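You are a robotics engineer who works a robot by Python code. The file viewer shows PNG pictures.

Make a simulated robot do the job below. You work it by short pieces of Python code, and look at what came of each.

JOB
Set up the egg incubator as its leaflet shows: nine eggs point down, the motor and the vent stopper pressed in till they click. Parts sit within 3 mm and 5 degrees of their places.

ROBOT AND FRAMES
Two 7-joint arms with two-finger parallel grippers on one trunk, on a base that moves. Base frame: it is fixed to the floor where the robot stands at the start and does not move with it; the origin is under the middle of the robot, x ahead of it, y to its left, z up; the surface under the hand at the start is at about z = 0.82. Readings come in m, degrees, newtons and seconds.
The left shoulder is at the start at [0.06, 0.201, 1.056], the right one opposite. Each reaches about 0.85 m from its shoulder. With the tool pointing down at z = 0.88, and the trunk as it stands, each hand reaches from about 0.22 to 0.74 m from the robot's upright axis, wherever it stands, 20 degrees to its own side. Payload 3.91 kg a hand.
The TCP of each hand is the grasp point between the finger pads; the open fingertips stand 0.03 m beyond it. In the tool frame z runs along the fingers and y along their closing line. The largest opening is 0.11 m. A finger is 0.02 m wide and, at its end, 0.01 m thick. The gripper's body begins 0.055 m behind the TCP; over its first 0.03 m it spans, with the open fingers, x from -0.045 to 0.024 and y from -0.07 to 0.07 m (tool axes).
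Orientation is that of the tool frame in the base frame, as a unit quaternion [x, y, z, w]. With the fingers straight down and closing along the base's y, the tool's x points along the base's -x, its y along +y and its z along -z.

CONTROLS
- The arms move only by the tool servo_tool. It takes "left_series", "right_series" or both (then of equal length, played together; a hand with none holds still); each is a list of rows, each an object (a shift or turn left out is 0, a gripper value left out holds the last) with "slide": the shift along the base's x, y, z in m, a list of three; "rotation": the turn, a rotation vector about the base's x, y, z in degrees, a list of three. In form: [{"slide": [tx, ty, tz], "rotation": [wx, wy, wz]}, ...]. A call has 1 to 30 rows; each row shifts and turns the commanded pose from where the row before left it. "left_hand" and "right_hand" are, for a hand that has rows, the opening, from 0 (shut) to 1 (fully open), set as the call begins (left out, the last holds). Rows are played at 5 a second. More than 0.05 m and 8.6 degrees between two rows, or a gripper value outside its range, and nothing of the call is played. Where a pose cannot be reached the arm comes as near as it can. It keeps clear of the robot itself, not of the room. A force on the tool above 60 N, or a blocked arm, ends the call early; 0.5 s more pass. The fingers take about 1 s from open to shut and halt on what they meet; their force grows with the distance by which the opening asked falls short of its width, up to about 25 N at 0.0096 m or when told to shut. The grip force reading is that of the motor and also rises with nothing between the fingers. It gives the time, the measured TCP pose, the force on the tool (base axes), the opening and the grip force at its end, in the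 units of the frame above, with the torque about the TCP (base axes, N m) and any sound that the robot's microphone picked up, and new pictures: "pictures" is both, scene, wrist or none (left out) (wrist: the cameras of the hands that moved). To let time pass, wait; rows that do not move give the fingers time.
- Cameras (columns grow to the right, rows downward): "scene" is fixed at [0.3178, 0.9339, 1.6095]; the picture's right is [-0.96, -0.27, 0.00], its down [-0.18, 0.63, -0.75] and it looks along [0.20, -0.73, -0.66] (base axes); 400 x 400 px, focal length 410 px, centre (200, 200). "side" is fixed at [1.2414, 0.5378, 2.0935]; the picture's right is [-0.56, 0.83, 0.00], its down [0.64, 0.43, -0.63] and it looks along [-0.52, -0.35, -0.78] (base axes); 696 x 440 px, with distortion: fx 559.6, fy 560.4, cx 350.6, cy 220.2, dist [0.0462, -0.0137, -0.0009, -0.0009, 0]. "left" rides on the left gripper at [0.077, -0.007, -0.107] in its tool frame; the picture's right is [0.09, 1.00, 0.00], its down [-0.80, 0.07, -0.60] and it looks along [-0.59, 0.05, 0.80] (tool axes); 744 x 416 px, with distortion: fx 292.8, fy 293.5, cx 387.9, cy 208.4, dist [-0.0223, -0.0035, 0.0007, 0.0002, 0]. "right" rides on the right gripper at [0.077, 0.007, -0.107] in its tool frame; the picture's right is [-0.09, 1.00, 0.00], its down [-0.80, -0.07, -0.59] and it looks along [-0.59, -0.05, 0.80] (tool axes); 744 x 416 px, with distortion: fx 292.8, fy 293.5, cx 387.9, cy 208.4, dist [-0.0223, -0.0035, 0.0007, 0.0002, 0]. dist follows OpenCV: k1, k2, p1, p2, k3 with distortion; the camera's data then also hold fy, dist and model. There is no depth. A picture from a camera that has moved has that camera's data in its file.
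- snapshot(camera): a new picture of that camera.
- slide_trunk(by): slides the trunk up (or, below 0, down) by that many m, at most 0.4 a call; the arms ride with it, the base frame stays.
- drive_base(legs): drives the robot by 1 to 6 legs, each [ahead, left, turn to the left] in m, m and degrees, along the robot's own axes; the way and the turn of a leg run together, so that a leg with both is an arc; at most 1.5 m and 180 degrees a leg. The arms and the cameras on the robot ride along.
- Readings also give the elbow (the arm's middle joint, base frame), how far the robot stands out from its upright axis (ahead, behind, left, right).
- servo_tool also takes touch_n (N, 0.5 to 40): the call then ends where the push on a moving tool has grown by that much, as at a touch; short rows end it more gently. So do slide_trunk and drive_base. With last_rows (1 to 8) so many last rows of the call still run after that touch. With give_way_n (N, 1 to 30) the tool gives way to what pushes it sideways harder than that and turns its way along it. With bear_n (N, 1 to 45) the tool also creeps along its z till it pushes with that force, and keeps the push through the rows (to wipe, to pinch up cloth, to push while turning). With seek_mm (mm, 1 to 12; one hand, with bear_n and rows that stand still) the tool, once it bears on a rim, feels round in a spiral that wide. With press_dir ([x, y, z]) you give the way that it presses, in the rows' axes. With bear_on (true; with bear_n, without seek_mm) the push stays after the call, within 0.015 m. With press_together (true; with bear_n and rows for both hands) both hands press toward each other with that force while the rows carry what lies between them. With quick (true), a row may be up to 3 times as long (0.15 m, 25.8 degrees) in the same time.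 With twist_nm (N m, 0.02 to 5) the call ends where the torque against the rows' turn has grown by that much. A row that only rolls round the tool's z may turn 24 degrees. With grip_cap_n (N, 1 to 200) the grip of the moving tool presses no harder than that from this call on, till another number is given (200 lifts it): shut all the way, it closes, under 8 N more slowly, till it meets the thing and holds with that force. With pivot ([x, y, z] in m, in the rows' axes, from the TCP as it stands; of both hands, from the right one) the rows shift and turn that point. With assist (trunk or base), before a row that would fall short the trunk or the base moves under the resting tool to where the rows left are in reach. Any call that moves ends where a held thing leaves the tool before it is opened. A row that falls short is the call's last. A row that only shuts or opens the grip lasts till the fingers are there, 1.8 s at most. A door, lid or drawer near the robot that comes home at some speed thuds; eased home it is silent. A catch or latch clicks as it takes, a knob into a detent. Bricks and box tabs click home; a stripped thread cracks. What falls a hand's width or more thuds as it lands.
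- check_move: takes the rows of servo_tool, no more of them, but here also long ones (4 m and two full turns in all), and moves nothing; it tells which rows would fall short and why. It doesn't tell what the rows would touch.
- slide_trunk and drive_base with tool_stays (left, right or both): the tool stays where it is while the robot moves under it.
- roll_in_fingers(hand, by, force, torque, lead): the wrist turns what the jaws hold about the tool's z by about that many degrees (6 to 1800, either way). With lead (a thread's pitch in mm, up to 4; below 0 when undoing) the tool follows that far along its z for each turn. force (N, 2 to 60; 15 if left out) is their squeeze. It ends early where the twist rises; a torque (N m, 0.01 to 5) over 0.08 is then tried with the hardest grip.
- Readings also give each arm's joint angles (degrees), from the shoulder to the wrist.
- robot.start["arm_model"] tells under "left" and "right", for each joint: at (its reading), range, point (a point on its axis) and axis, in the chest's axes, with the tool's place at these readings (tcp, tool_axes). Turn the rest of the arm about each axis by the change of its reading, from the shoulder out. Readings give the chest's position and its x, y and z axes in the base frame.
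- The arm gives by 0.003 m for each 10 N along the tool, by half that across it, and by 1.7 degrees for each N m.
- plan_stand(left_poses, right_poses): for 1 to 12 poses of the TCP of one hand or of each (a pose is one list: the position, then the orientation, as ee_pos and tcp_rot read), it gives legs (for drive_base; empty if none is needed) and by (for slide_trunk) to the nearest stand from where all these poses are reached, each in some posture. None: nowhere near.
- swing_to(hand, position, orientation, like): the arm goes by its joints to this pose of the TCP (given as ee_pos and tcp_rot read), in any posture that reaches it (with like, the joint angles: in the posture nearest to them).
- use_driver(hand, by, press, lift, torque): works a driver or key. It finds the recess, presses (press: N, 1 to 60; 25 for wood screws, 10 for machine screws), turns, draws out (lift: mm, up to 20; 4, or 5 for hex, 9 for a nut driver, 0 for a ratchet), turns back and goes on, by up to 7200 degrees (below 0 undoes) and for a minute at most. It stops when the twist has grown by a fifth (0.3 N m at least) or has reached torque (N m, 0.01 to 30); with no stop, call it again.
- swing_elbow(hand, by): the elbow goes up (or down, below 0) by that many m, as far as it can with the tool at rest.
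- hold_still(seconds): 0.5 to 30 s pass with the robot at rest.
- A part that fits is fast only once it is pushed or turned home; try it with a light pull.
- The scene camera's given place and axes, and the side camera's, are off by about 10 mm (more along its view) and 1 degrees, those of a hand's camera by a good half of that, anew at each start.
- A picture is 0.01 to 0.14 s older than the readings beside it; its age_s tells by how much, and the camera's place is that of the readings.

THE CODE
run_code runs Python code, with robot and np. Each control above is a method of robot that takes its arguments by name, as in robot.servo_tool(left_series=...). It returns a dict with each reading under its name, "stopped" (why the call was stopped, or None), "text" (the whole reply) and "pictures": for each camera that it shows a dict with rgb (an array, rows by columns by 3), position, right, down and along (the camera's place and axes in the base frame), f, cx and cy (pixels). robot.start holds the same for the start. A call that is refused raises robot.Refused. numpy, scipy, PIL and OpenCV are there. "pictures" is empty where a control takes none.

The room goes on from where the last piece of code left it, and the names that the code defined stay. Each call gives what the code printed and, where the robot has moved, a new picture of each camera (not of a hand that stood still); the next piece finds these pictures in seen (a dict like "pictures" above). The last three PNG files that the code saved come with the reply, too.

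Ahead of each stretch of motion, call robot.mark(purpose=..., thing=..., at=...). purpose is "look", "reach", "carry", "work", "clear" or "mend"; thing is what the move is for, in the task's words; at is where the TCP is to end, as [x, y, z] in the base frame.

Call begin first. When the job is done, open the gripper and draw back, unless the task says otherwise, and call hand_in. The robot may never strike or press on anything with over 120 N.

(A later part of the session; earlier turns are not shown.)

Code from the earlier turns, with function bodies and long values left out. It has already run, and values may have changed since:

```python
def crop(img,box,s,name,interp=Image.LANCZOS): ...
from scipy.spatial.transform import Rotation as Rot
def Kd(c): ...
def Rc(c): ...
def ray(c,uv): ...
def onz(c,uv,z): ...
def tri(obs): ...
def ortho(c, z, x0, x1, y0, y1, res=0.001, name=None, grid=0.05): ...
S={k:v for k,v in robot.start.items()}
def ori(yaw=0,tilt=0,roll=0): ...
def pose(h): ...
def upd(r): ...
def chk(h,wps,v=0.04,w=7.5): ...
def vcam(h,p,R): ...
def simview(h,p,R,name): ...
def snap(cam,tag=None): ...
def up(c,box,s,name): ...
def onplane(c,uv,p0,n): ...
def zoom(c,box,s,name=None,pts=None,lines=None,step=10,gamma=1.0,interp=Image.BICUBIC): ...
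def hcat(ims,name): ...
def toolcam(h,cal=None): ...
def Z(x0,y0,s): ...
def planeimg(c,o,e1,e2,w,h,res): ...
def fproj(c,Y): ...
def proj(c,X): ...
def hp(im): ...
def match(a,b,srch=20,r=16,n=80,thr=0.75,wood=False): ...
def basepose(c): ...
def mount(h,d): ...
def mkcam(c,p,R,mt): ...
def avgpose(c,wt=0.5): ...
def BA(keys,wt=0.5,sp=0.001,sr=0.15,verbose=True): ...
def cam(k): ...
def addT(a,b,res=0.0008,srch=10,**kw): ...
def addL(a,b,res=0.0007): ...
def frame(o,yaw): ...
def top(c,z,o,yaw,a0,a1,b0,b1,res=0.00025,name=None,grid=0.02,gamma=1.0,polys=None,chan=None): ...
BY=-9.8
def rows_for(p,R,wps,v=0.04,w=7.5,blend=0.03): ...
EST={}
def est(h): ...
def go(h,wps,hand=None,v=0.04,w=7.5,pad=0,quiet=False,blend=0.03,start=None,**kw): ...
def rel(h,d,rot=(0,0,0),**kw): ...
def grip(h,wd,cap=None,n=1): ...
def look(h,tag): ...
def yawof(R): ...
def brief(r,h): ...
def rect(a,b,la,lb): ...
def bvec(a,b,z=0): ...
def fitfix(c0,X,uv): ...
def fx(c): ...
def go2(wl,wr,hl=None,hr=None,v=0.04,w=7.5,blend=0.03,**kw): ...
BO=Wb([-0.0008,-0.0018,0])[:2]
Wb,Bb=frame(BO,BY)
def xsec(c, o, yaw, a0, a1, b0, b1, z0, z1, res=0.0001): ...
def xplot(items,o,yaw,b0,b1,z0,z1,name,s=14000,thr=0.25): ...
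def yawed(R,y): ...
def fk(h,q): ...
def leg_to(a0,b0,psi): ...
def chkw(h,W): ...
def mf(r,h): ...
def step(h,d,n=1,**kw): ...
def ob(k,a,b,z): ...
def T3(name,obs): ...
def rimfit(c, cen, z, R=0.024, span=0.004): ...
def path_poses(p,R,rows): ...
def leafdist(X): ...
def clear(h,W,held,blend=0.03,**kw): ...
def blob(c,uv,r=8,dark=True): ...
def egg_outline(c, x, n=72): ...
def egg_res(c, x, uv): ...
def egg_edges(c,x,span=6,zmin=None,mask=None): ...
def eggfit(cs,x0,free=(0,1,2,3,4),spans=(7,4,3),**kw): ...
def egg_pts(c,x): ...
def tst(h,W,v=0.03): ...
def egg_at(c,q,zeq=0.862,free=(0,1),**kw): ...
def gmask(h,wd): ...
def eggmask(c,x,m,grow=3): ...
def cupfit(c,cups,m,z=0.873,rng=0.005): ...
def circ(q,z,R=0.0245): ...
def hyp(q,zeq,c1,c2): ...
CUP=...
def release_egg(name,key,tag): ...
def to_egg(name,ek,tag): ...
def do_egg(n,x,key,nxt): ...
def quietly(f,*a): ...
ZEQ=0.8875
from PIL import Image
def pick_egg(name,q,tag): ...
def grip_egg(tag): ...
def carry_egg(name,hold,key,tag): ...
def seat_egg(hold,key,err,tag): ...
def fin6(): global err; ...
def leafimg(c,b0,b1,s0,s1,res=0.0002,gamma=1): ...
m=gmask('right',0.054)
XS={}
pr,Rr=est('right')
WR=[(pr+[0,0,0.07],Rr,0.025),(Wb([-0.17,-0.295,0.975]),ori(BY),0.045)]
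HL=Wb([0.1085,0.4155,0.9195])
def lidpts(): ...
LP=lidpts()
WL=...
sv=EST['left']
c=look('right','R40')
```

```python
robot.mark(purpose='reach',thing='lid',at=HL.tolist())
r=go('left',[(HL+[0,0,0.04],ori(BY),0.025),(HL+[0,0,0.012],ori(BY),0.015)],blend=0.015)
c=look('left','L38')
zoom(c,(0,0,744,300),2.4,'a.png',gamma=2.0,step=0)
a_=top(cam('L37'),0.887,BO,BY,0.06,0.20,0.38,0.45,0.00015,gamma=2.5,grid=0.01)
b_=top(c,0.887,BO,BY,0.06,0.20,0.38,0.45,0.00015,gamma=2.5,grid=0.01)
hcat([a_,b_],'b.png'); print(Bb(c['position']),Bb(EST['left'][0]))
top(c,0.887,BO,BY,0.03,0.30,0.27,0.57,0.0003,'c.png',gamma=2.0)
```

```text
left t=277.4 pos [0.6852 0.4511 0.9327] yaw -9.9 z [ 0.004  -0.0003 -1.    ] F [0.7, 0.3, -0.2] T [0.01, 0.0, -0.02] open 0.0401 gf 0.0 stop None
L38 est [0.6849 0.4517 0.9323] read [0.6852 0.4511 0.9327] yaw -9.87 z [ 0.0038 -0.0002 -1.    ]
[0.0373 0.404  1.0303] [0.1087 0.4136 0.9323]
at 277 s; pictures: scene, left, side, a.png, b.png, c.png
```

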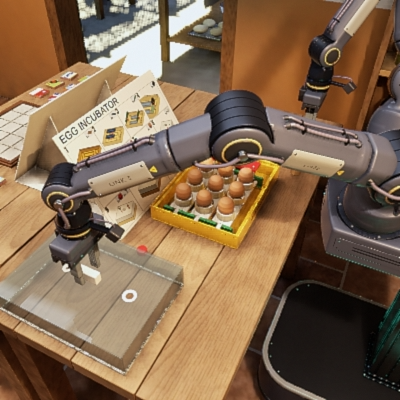

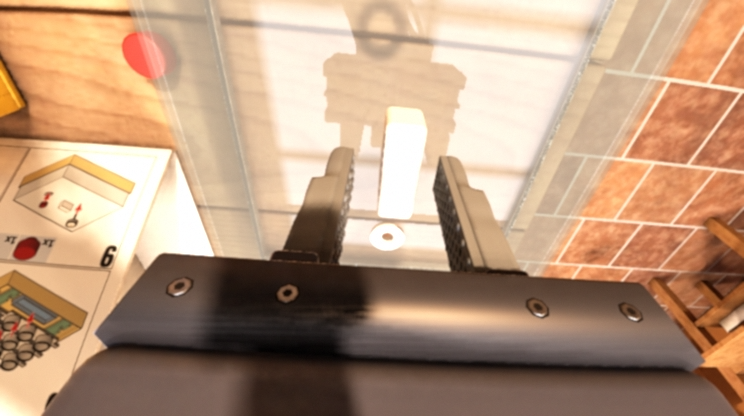

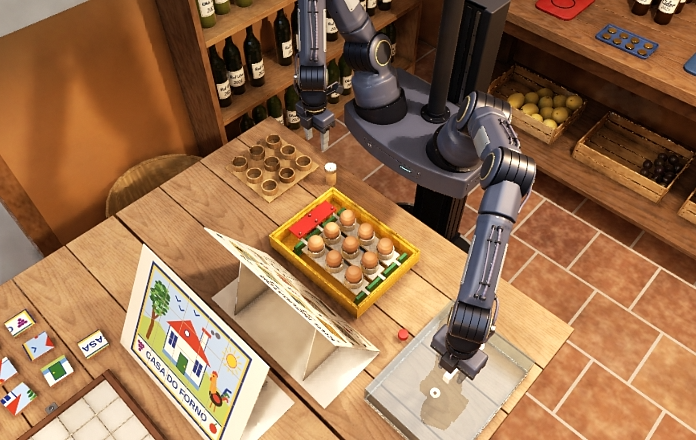

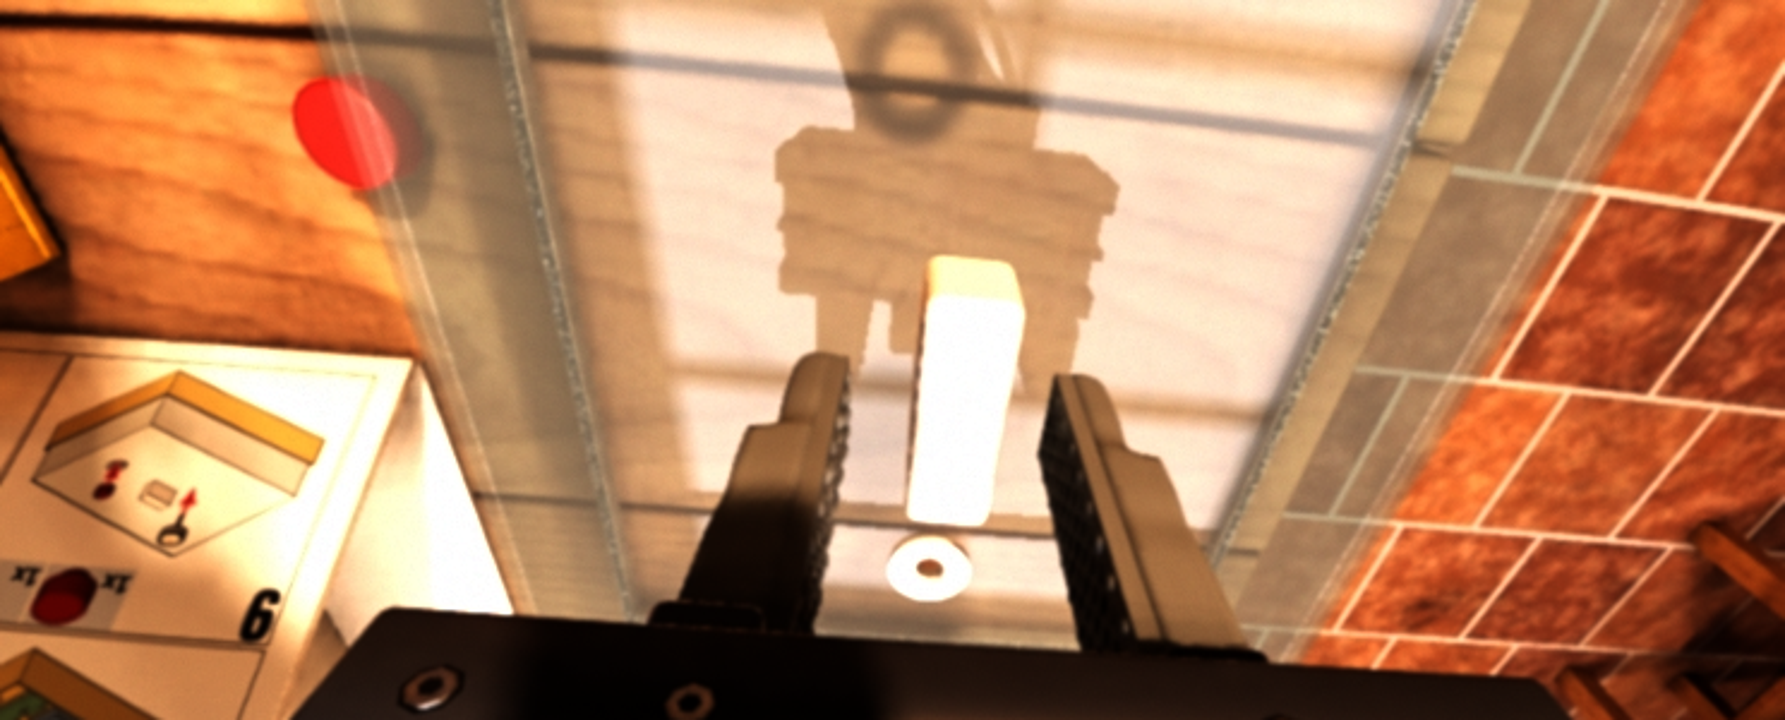

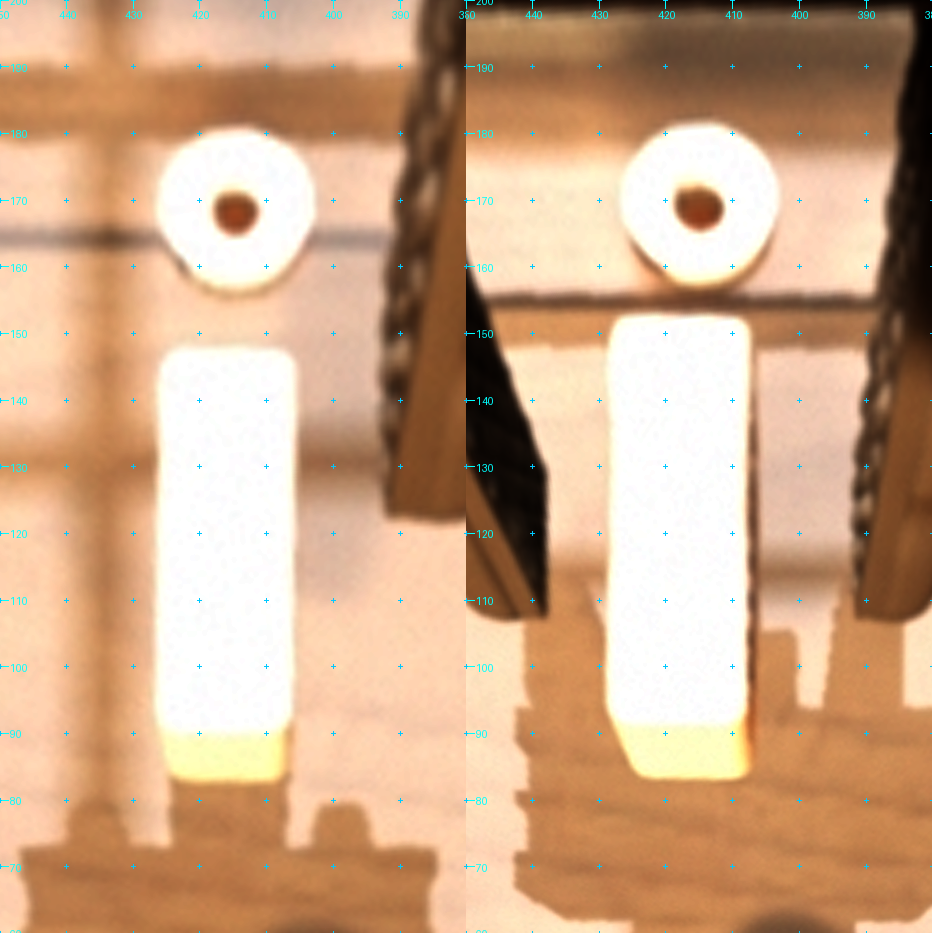

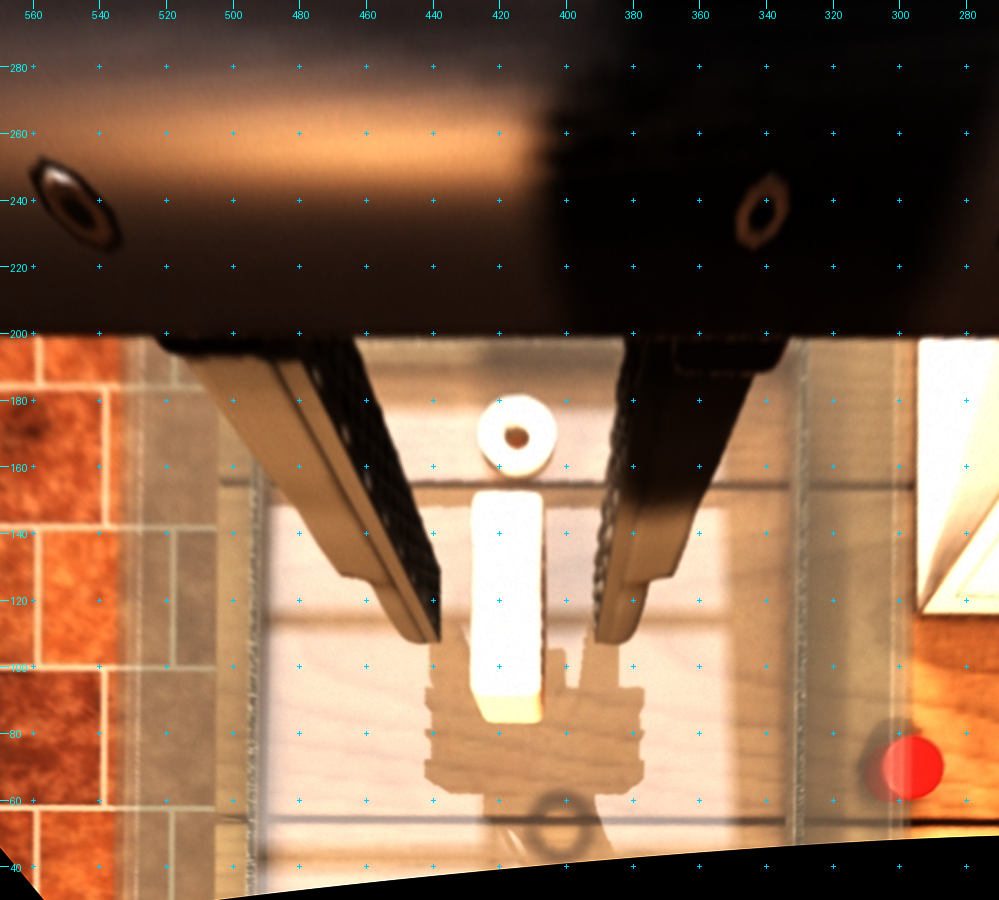

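```python
HL=Wb([0.109,0.4152,0.9200])
r=go('left',[(HL,ori(BY-0.45),0.008)])
r=grip('left',0,cap=200)
c=look('left','L39')
print(Bb(c['position']),Bb(EST['left'][0]))
top(c,0.887,BO,BY,0.03,0.22,0.27,0.57,0.0002,'c.png',gamma=2.0,grid=0.01)
```

```text
left t=278.2 pos [0.6864 0.4541 0.9208] yaw -10.3 z [ 0.0018 -0.0022 -1.    ] F [1.2, -0.7, 1.7] T [0.04, -0.03, -0.02] open 0.0401 gf 0.2 stop None
left t=279.0 pos [0.6866 0.4541 0.9209] yaw -10.2 z [ 0.  0. -1.] F [-0.4, -0.4, 0.5] T [0.0, 0.02, -0.06] open 0.0178 gf 24.5 stop None
L39 est [0.6852 0.4534 0.9206] read [0.6866 0.4541 0.9209] yaw -10.17 z [-0.0003 -0.0004 -1.    ]
[0.0377 0.4062 1.0189] [0.1087 0.4154 0.9206]
at 279 s; pictures: scene, left, side, c.png
```

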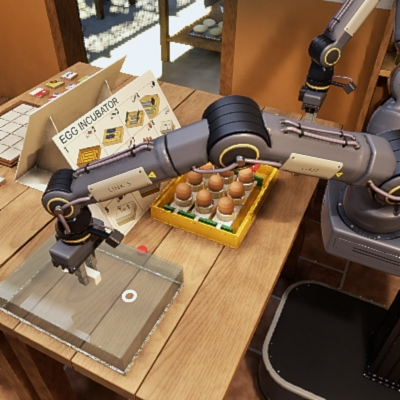

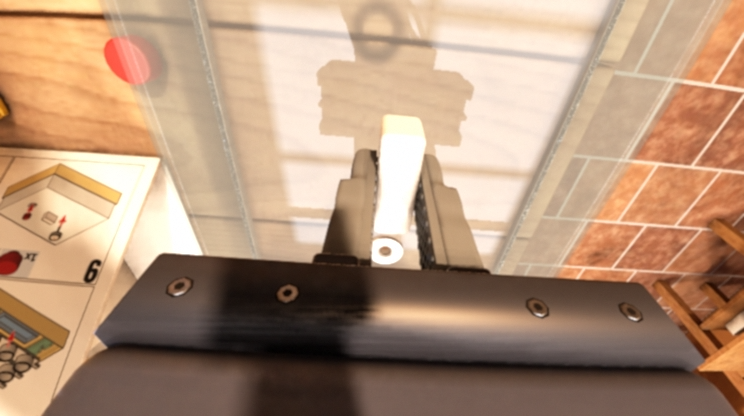

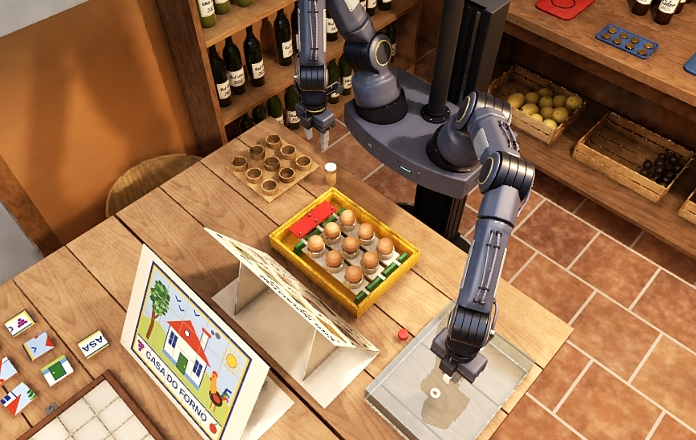

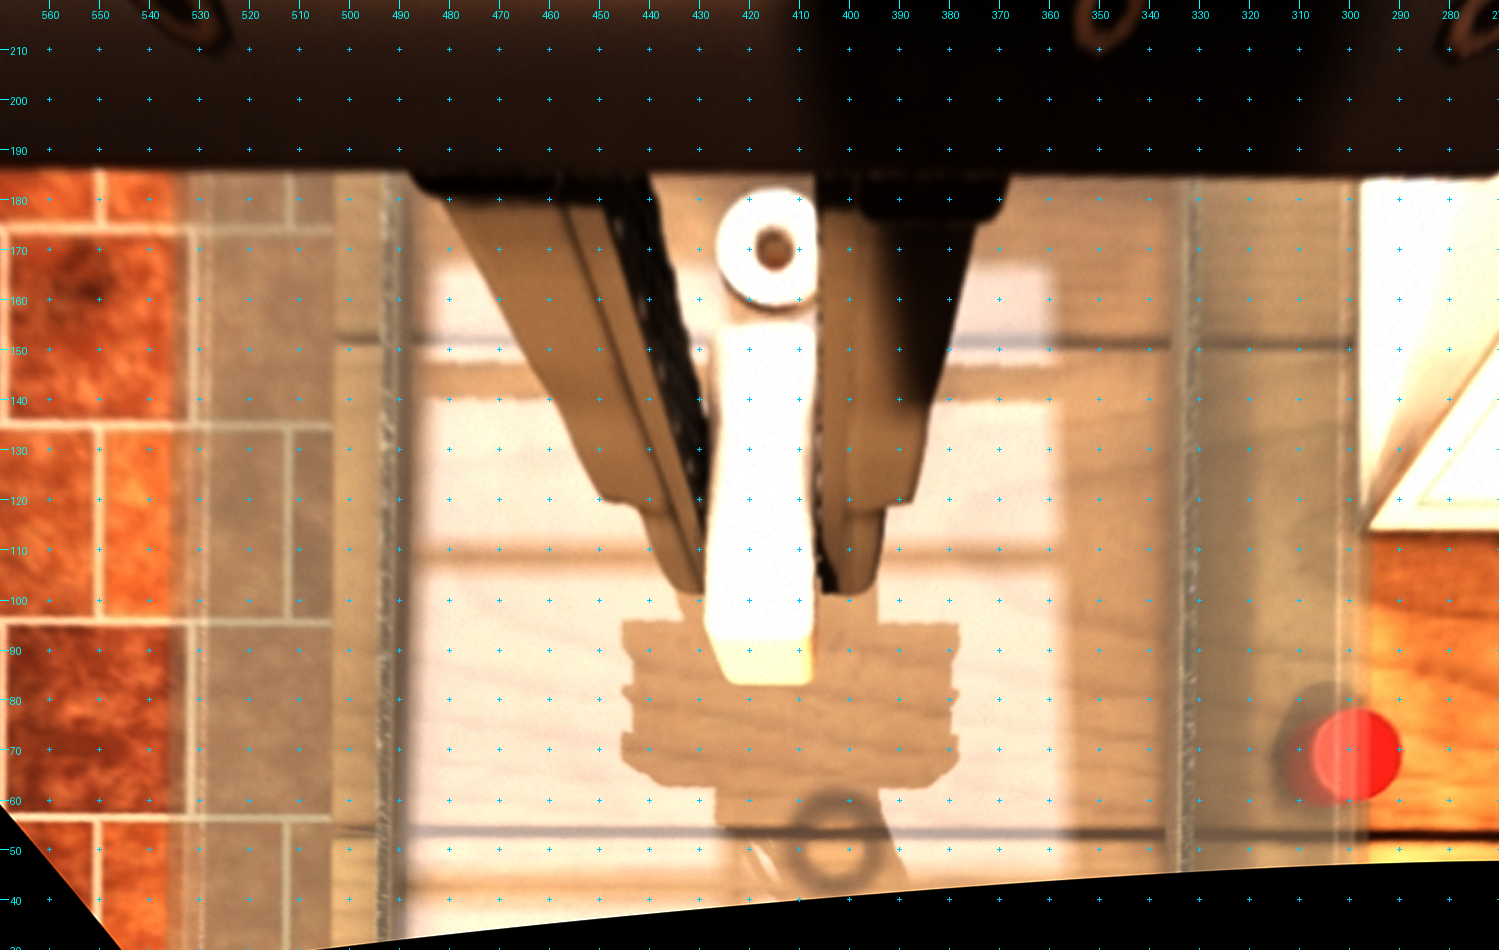

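```python
p,R=est('left'); RL=yawed(R,BY+90)
print(yawof(RL),RL.apply([0,0,1]))
Rz=lambda d: Rot.from_euler('z',d,degrees=True)
RL=ori(BY+90)
WL=[(p+[0,0,0.075],R,0.02),(Wb([0.0,0.37,1.037]),ori(BY+22),0.035),(Wb([-0.012,0.17,1.042]),ori(BY+75),0.04),(Wb([-0.001,-0.0235,1.04]),RL,0.035),(Wb([-0.001,-0.0235,0.984]),RL,0.015)]
clear('left',WL,LP,blend=0.035,w=6)
PP=path_poses(p,R,rows_for(p,R,WL,w=6,blend=0.035))
for a,b in PP[-12:]: print(Bb(a),round(yawof(b)-BY,1),'bottom %.3f'%(a[2]-0.101))
robot.mark(purpose='carry',thing='lid',at=Wb([-0.001,-0.0235,0.961]).tolist())
r=go('left',WL,w=6,blend=0.035)
c=look('left','L40'); cr=look('right','R41')
zoom(c,(0,0,744,300),2.4,'a.png',gamma=1.6,step=0)
zoom(cr,(450,80,744,300),5,'b.png',gamma=0.8,step=0)
```

```text
80.20000000000002 [ 0.0004 -0.0003 -1.    ]
rows 25 leaflet clearance held 0.046 gripper 0.119
[-0.002  -0.0051  1.036 ] 88.6 bottom 0.935
[-0.0016 -0.0124  1.0324] 89.1 bottom 0.931
[-0.0012 -0.0197  1.0287] 89.7 bottom 0.928
[-0.0011 -0.0209  1.0235] 89.8 bottom 0.922
[-0.0011 -0.0222  1.0182] 89.9 bottom 0.917
[-0.001  -0.0235  1.013 ] 90.0 bottom 0.912
[-0.001  -0.0235  1.0082] 90.0 bottom 0.907
[-0.001  -0.0235  1.0033] 90.0 bottom 0.902
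[-0.001  -0.0235  0.9985] 90.0 bottom 0.898
[-0.001  -0.0235  0.9937] 90.0 bottom 0.893
[-0.001  -0.0235  0.9888] 90.0 bottom 0.888
[-0.001  -0.0235  0.984 ] 90.0 bottom 0.883
left t=285.2 pos [0.5019 0.038  0.984 ] yaw 80.0 z [-0.0033 -0.0054 -1.    ] F [-0.3, -0.4, -5.6] T [0.03, 0.03, -0.01] open 0.0178 gf 24.4 stop None
L40 est [0.5007 0.0379 0.984 ] read [0.5019 0.038  0.984 ] yaw 79.97 z [-0.0042 -0.0045 -1.    ]
R41 est [ 0.2895 -0.2003  0.9758] read [ 0.2901 -0.2006  0.9758] yaw -9.66 z [-0.0019  0.0075 -1.    ]
at 285 s; pictures: scene, left, side, a.png, b.png
```

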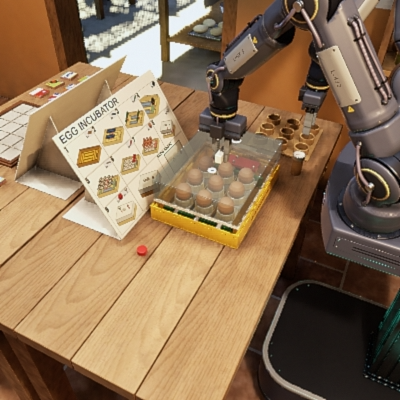

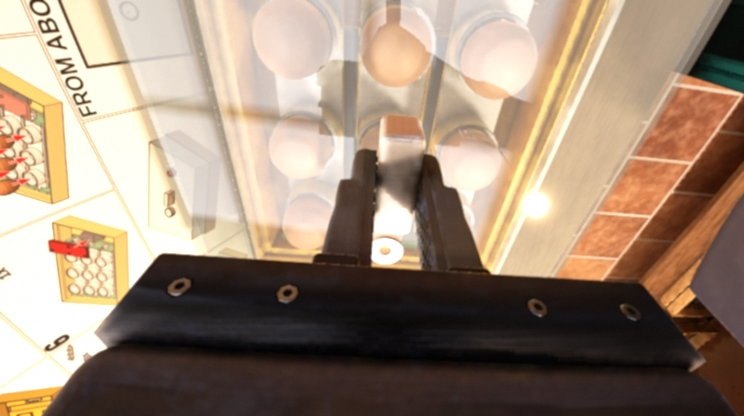

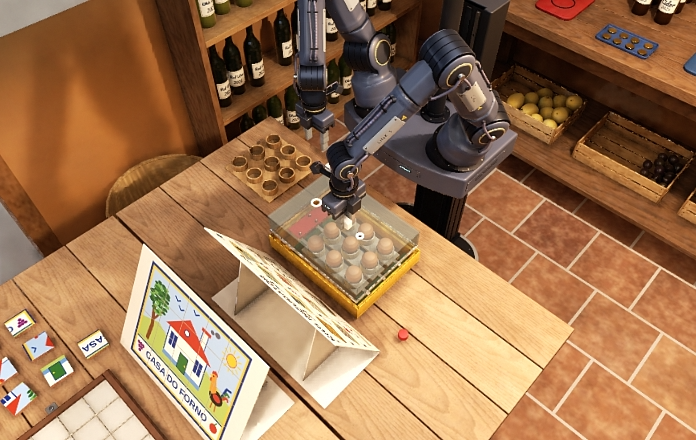

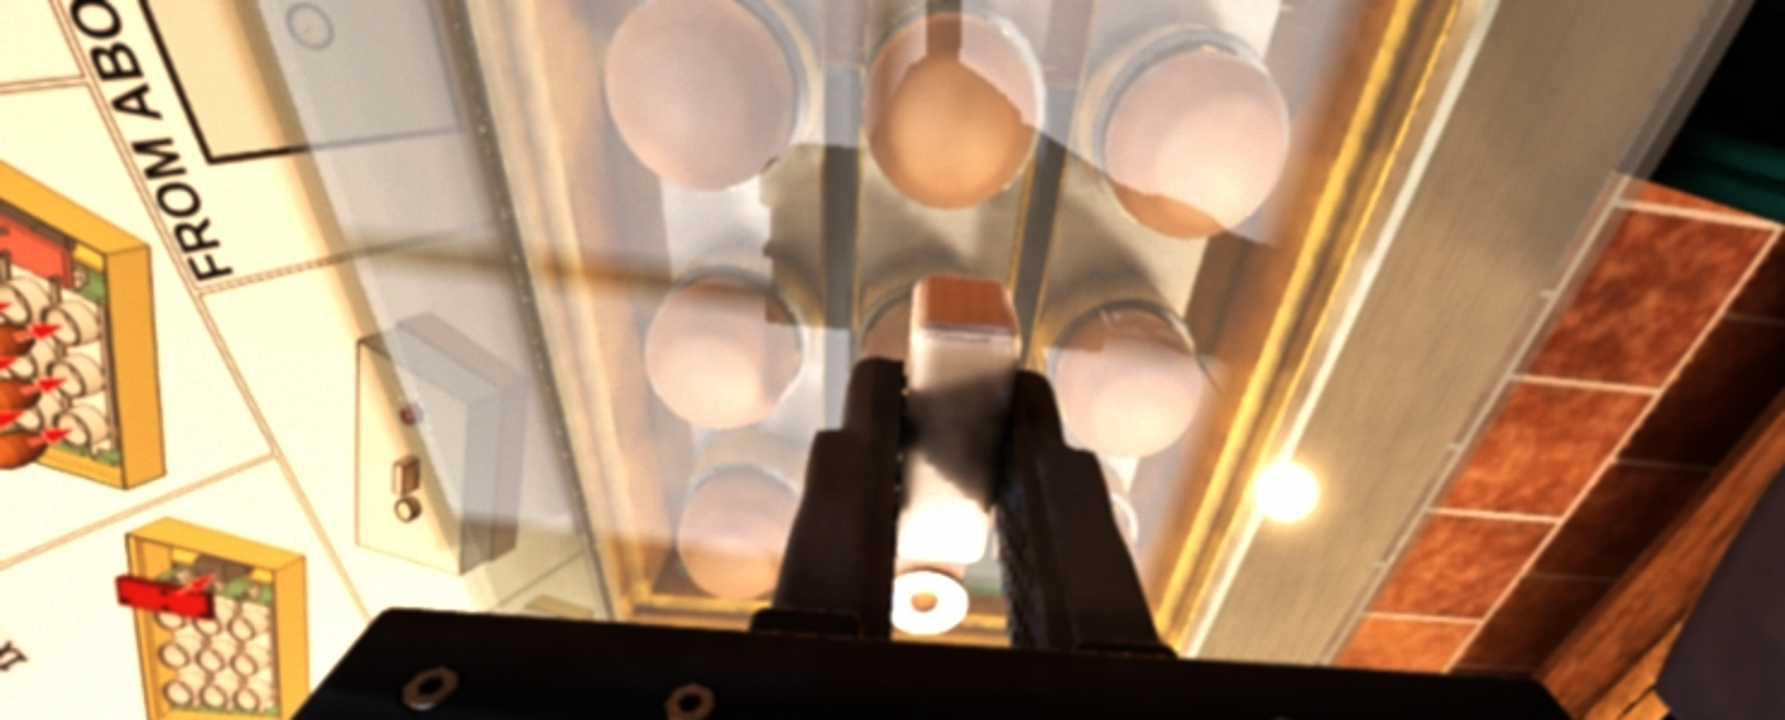

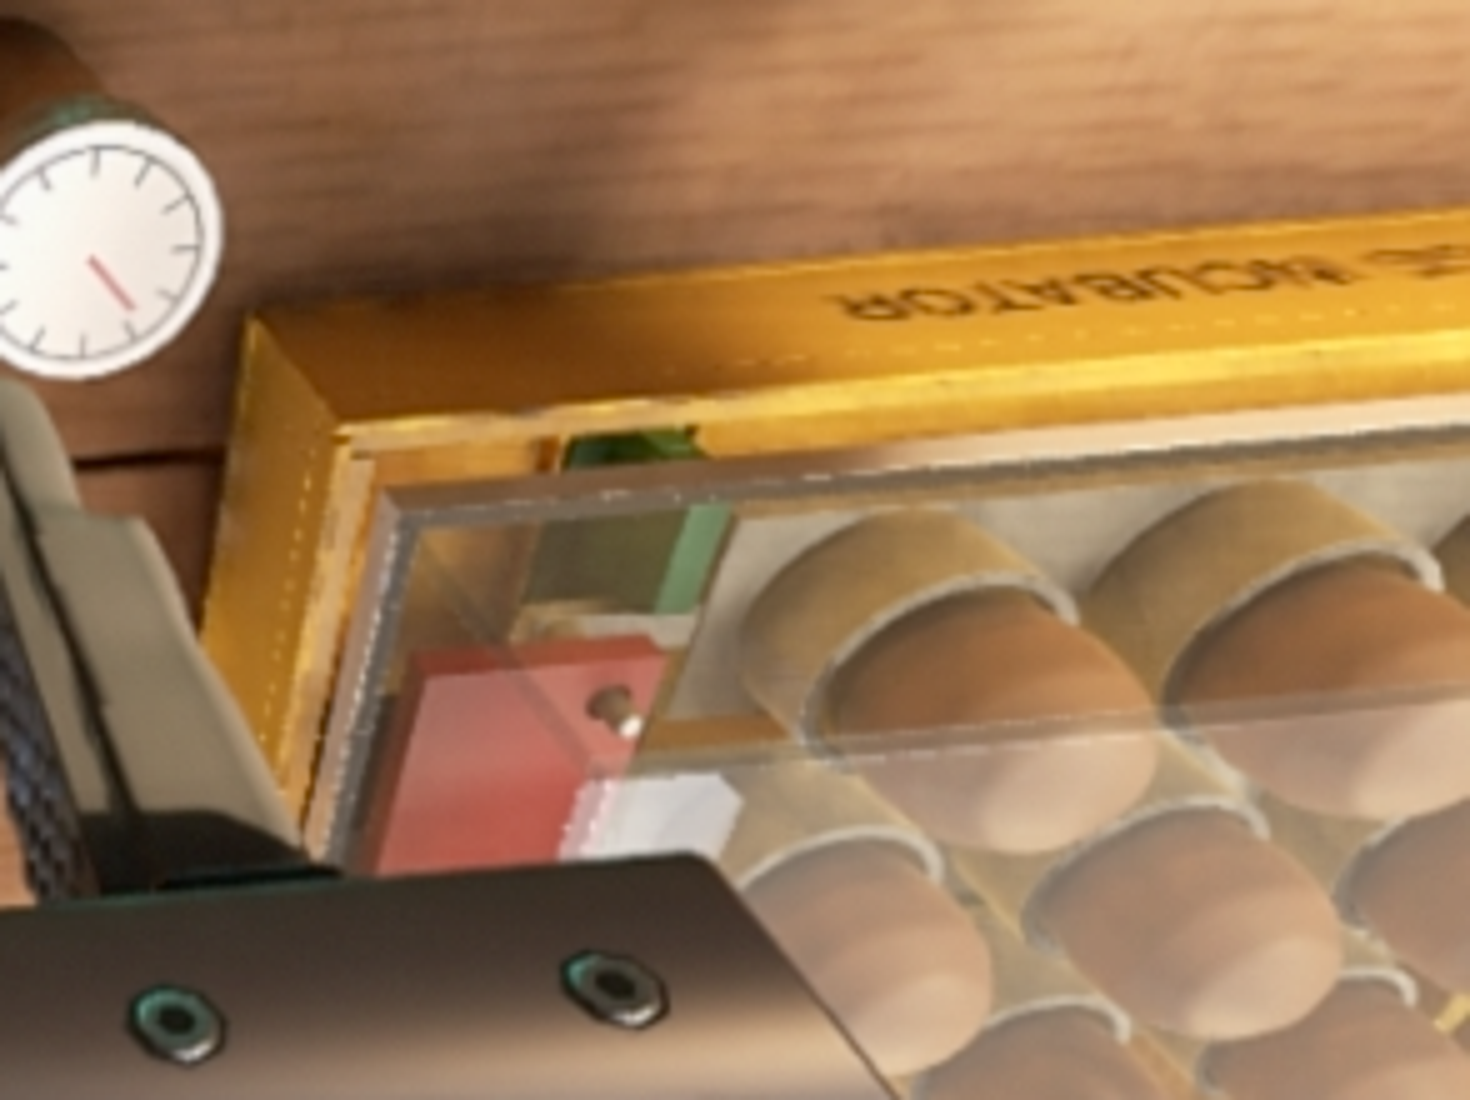

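```python
print(Bb(EST['left'][0]),Bb(c['position']),Bb(cr['position']))
for nm,uv,z in [('base bottom',(499.6,142.5),0.8195),('lip top',(516.5,165.5),0.870),('lid bottom',(526.5,177.3),0.883),('lid top',(569,234.5),0.951)]:
    print(nm,Bb(onz(cr,uv,z)))
a_=top(cr,0.870,BO,BY,-0.135,-0.085,-0.205,0.06,0.00016,grid=0.01,gamma=0.8)
b_=top(cr,0.883,BO,BY,-0.135,-0.085,-0.205,0.06,0.00016,grid=0.01,gamma=0.8)
o=Image.new('RGB',(a_.width,a_.height*2)); o.paste(a_,(0,0)); o.paste(b_,(0,a_.height)); o.save('a.png')
L=[]
for z in (0.870,0.883):
    for a0,a1 in ((0.095,0.14),(-0.14,-0.095)):
        L.append(top(c,z,BO,BY,a0,a1,-0.10,0.16,0.00016,grid=0.01,gamma=1.6))
o=Image.new('RGB',(L[0].width,L[0].height*4))
for i,im in enumerate(L): o.paste(im,(0,i*L[0].height))
o.save('b.png')
top(c,0.873,BO,BY,-0.13,0.13,-0.11,0.16,0.0002,'c.png',grid=0.02,gamma=1.6,polys=[[Bb(q) for q in circ(CUP[k],0.873)]+[Bb(circ(CUP[k],0.873)[0])] for k in CUP])
```

```text
[-0.0024 -0.0255  0.984 ] [ 0.0073 -0.0961  1.0827] [-0.2497 -0.2903  1.0838]
base bottom [-0.123  -0.1877  0.8195]
lip top [-0.1251 -0.1906  0.87  ]
lid bottom [-0.121  -0.1868  0.883 ]
lid top [-0.1201 -0.1875  0.951 ]
at 285 s; pictures: a.png, b.png, c.png
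```

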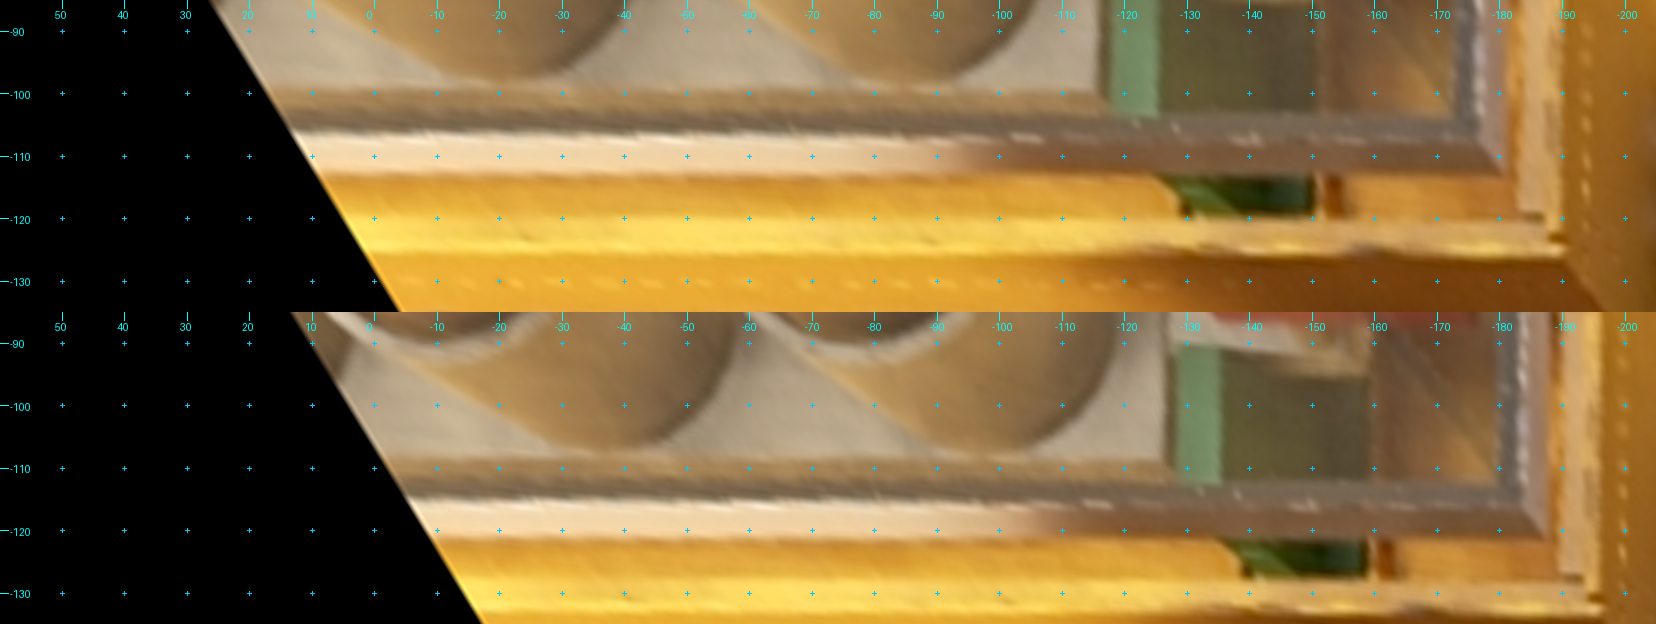

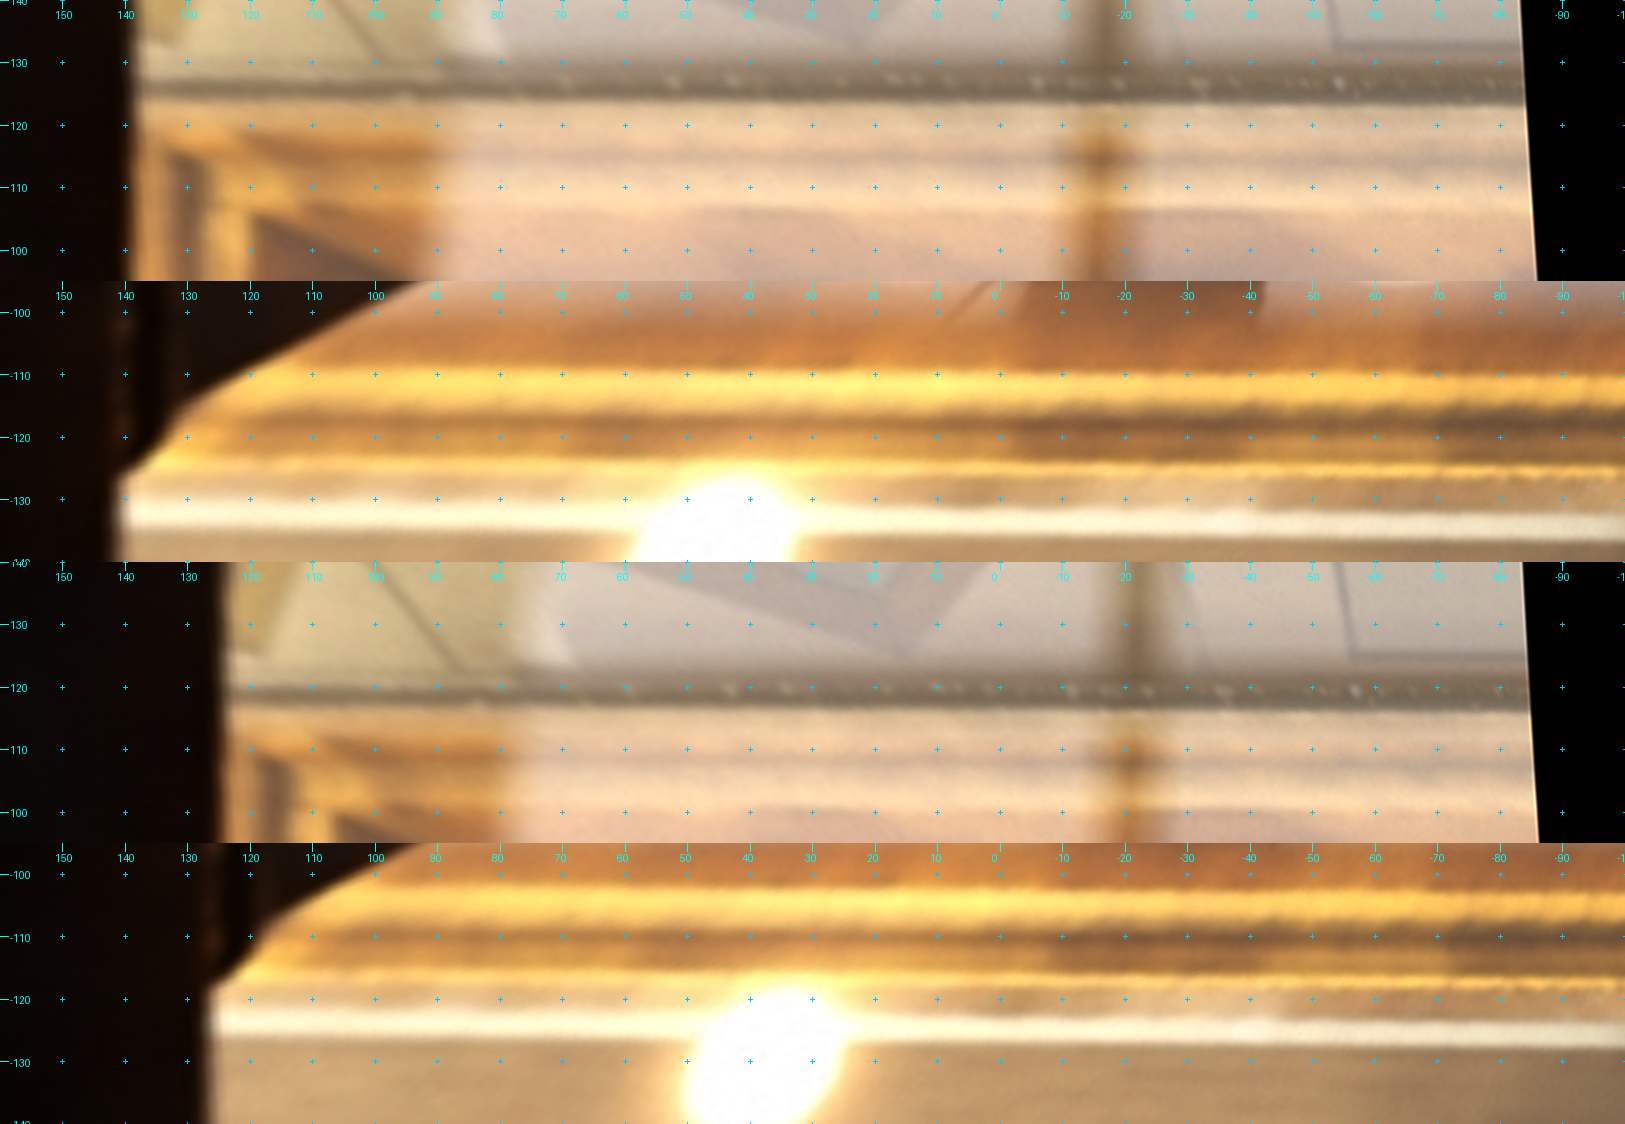

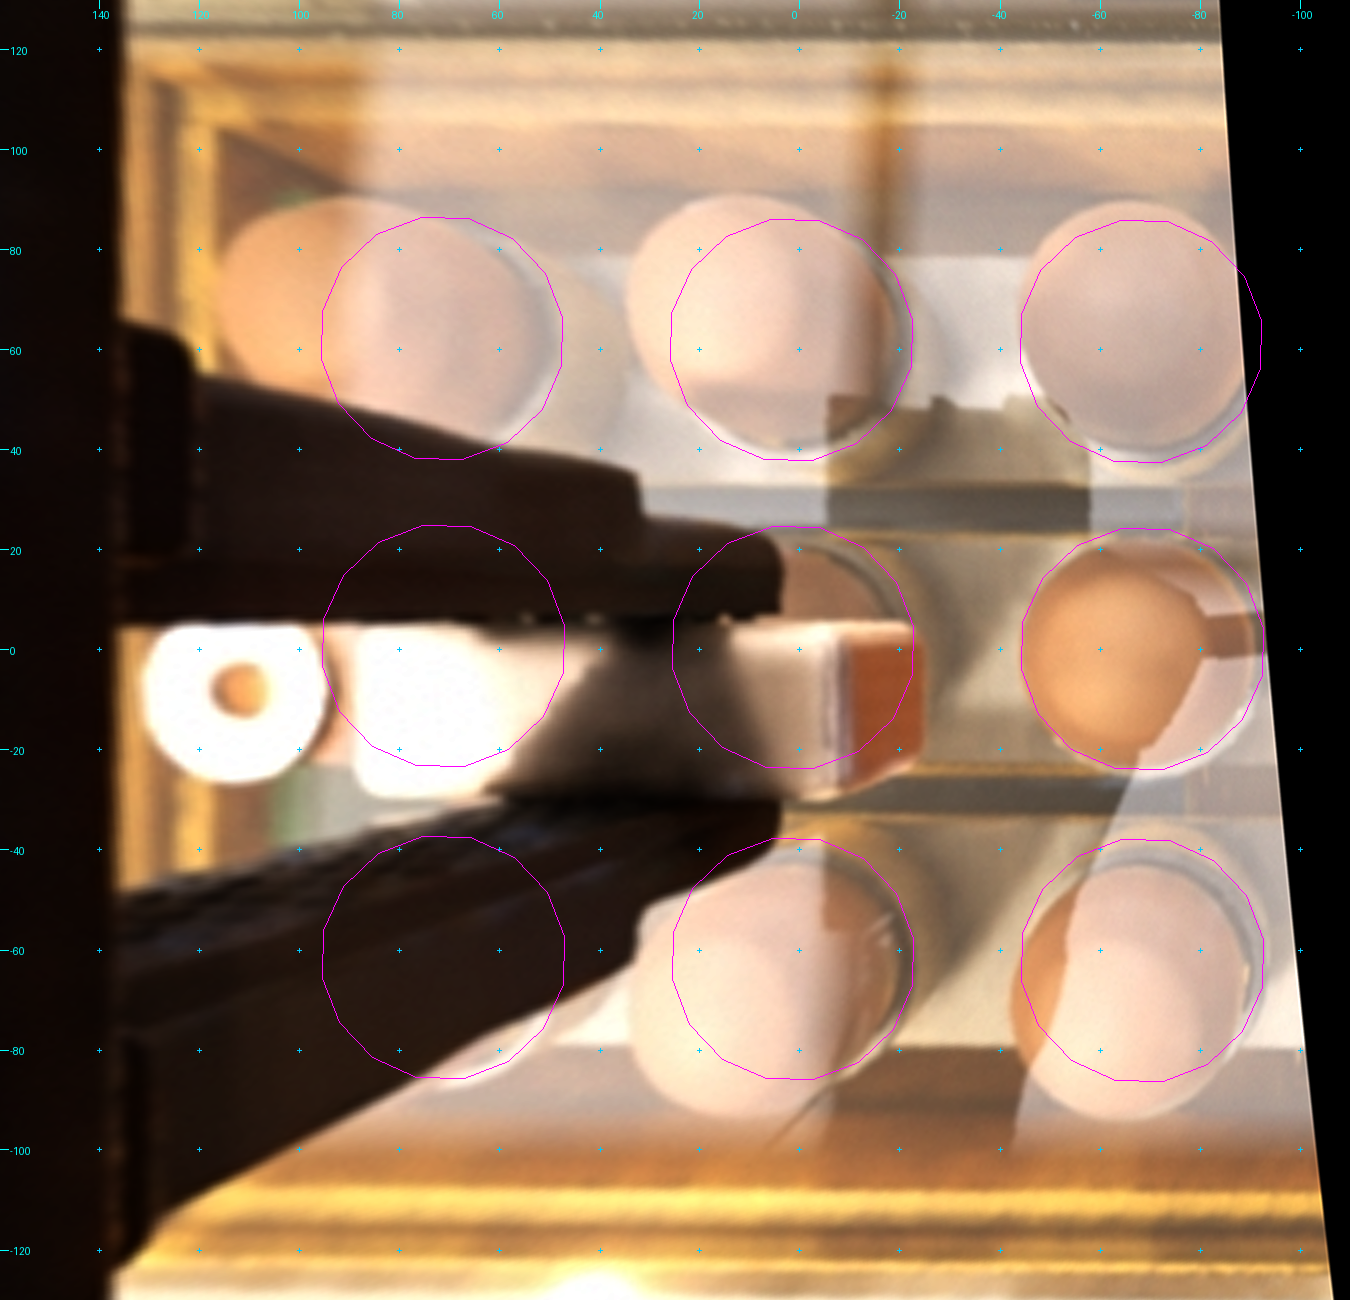

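```python
p,R=est('left'); q=p+bvec(0.0011,0.0019,0); RL=ori(80.0)
r=go('left',[(np.r_[q[:2],0.976],RL,0.005),(np.r_[q[:2],0.957],RL,0.003)],blend=0.003,touch_n=4.5)
print([l for l in r['text'].split('\n') if 'heard' in l])
c=look('left','L41'); cr=look('right','R42')
zoom(cr,(450,80,744,300),5,'b.png',gamma=0.8,step=0)
zoom(c,(0,0,744,300),2.4,'a.png',gamma=1.6,step=0)
```

```text
left t=287.3 pos [0.5039 0.042  0.9623] yaw 80.2 z [ 0.  0. -1.] F [0.4, -0.1, -3.9] T [0.14, 0.03, -0.21] open 0.0178 gf 24.9 stop stopped in row 8 (left hand): the force on the tool changed by as much as was asked; the commanded pose now lies on the row's line, as far along as the tool got
    ["stopped in row 8 (left hand): the force on the tool changed by as much as was asked; the commanded pose now lies on the row's line, as far along as the tool got"]
[]
L41 est [0.5028 0.0411 0.9624] read [0.5039 0.042  0.9623] yaw 80.17 z [-0.0004  0.0001 -1.    ]
R42 est [ 0.2891 -0.2002  0.9761] read [ 0.2898 -0.2005  0.9761] yaw -9.66 z [-0.0019  0.0075 -1.    ]
at 287 s; pictures: scene, left, side, b.png, a.png
```

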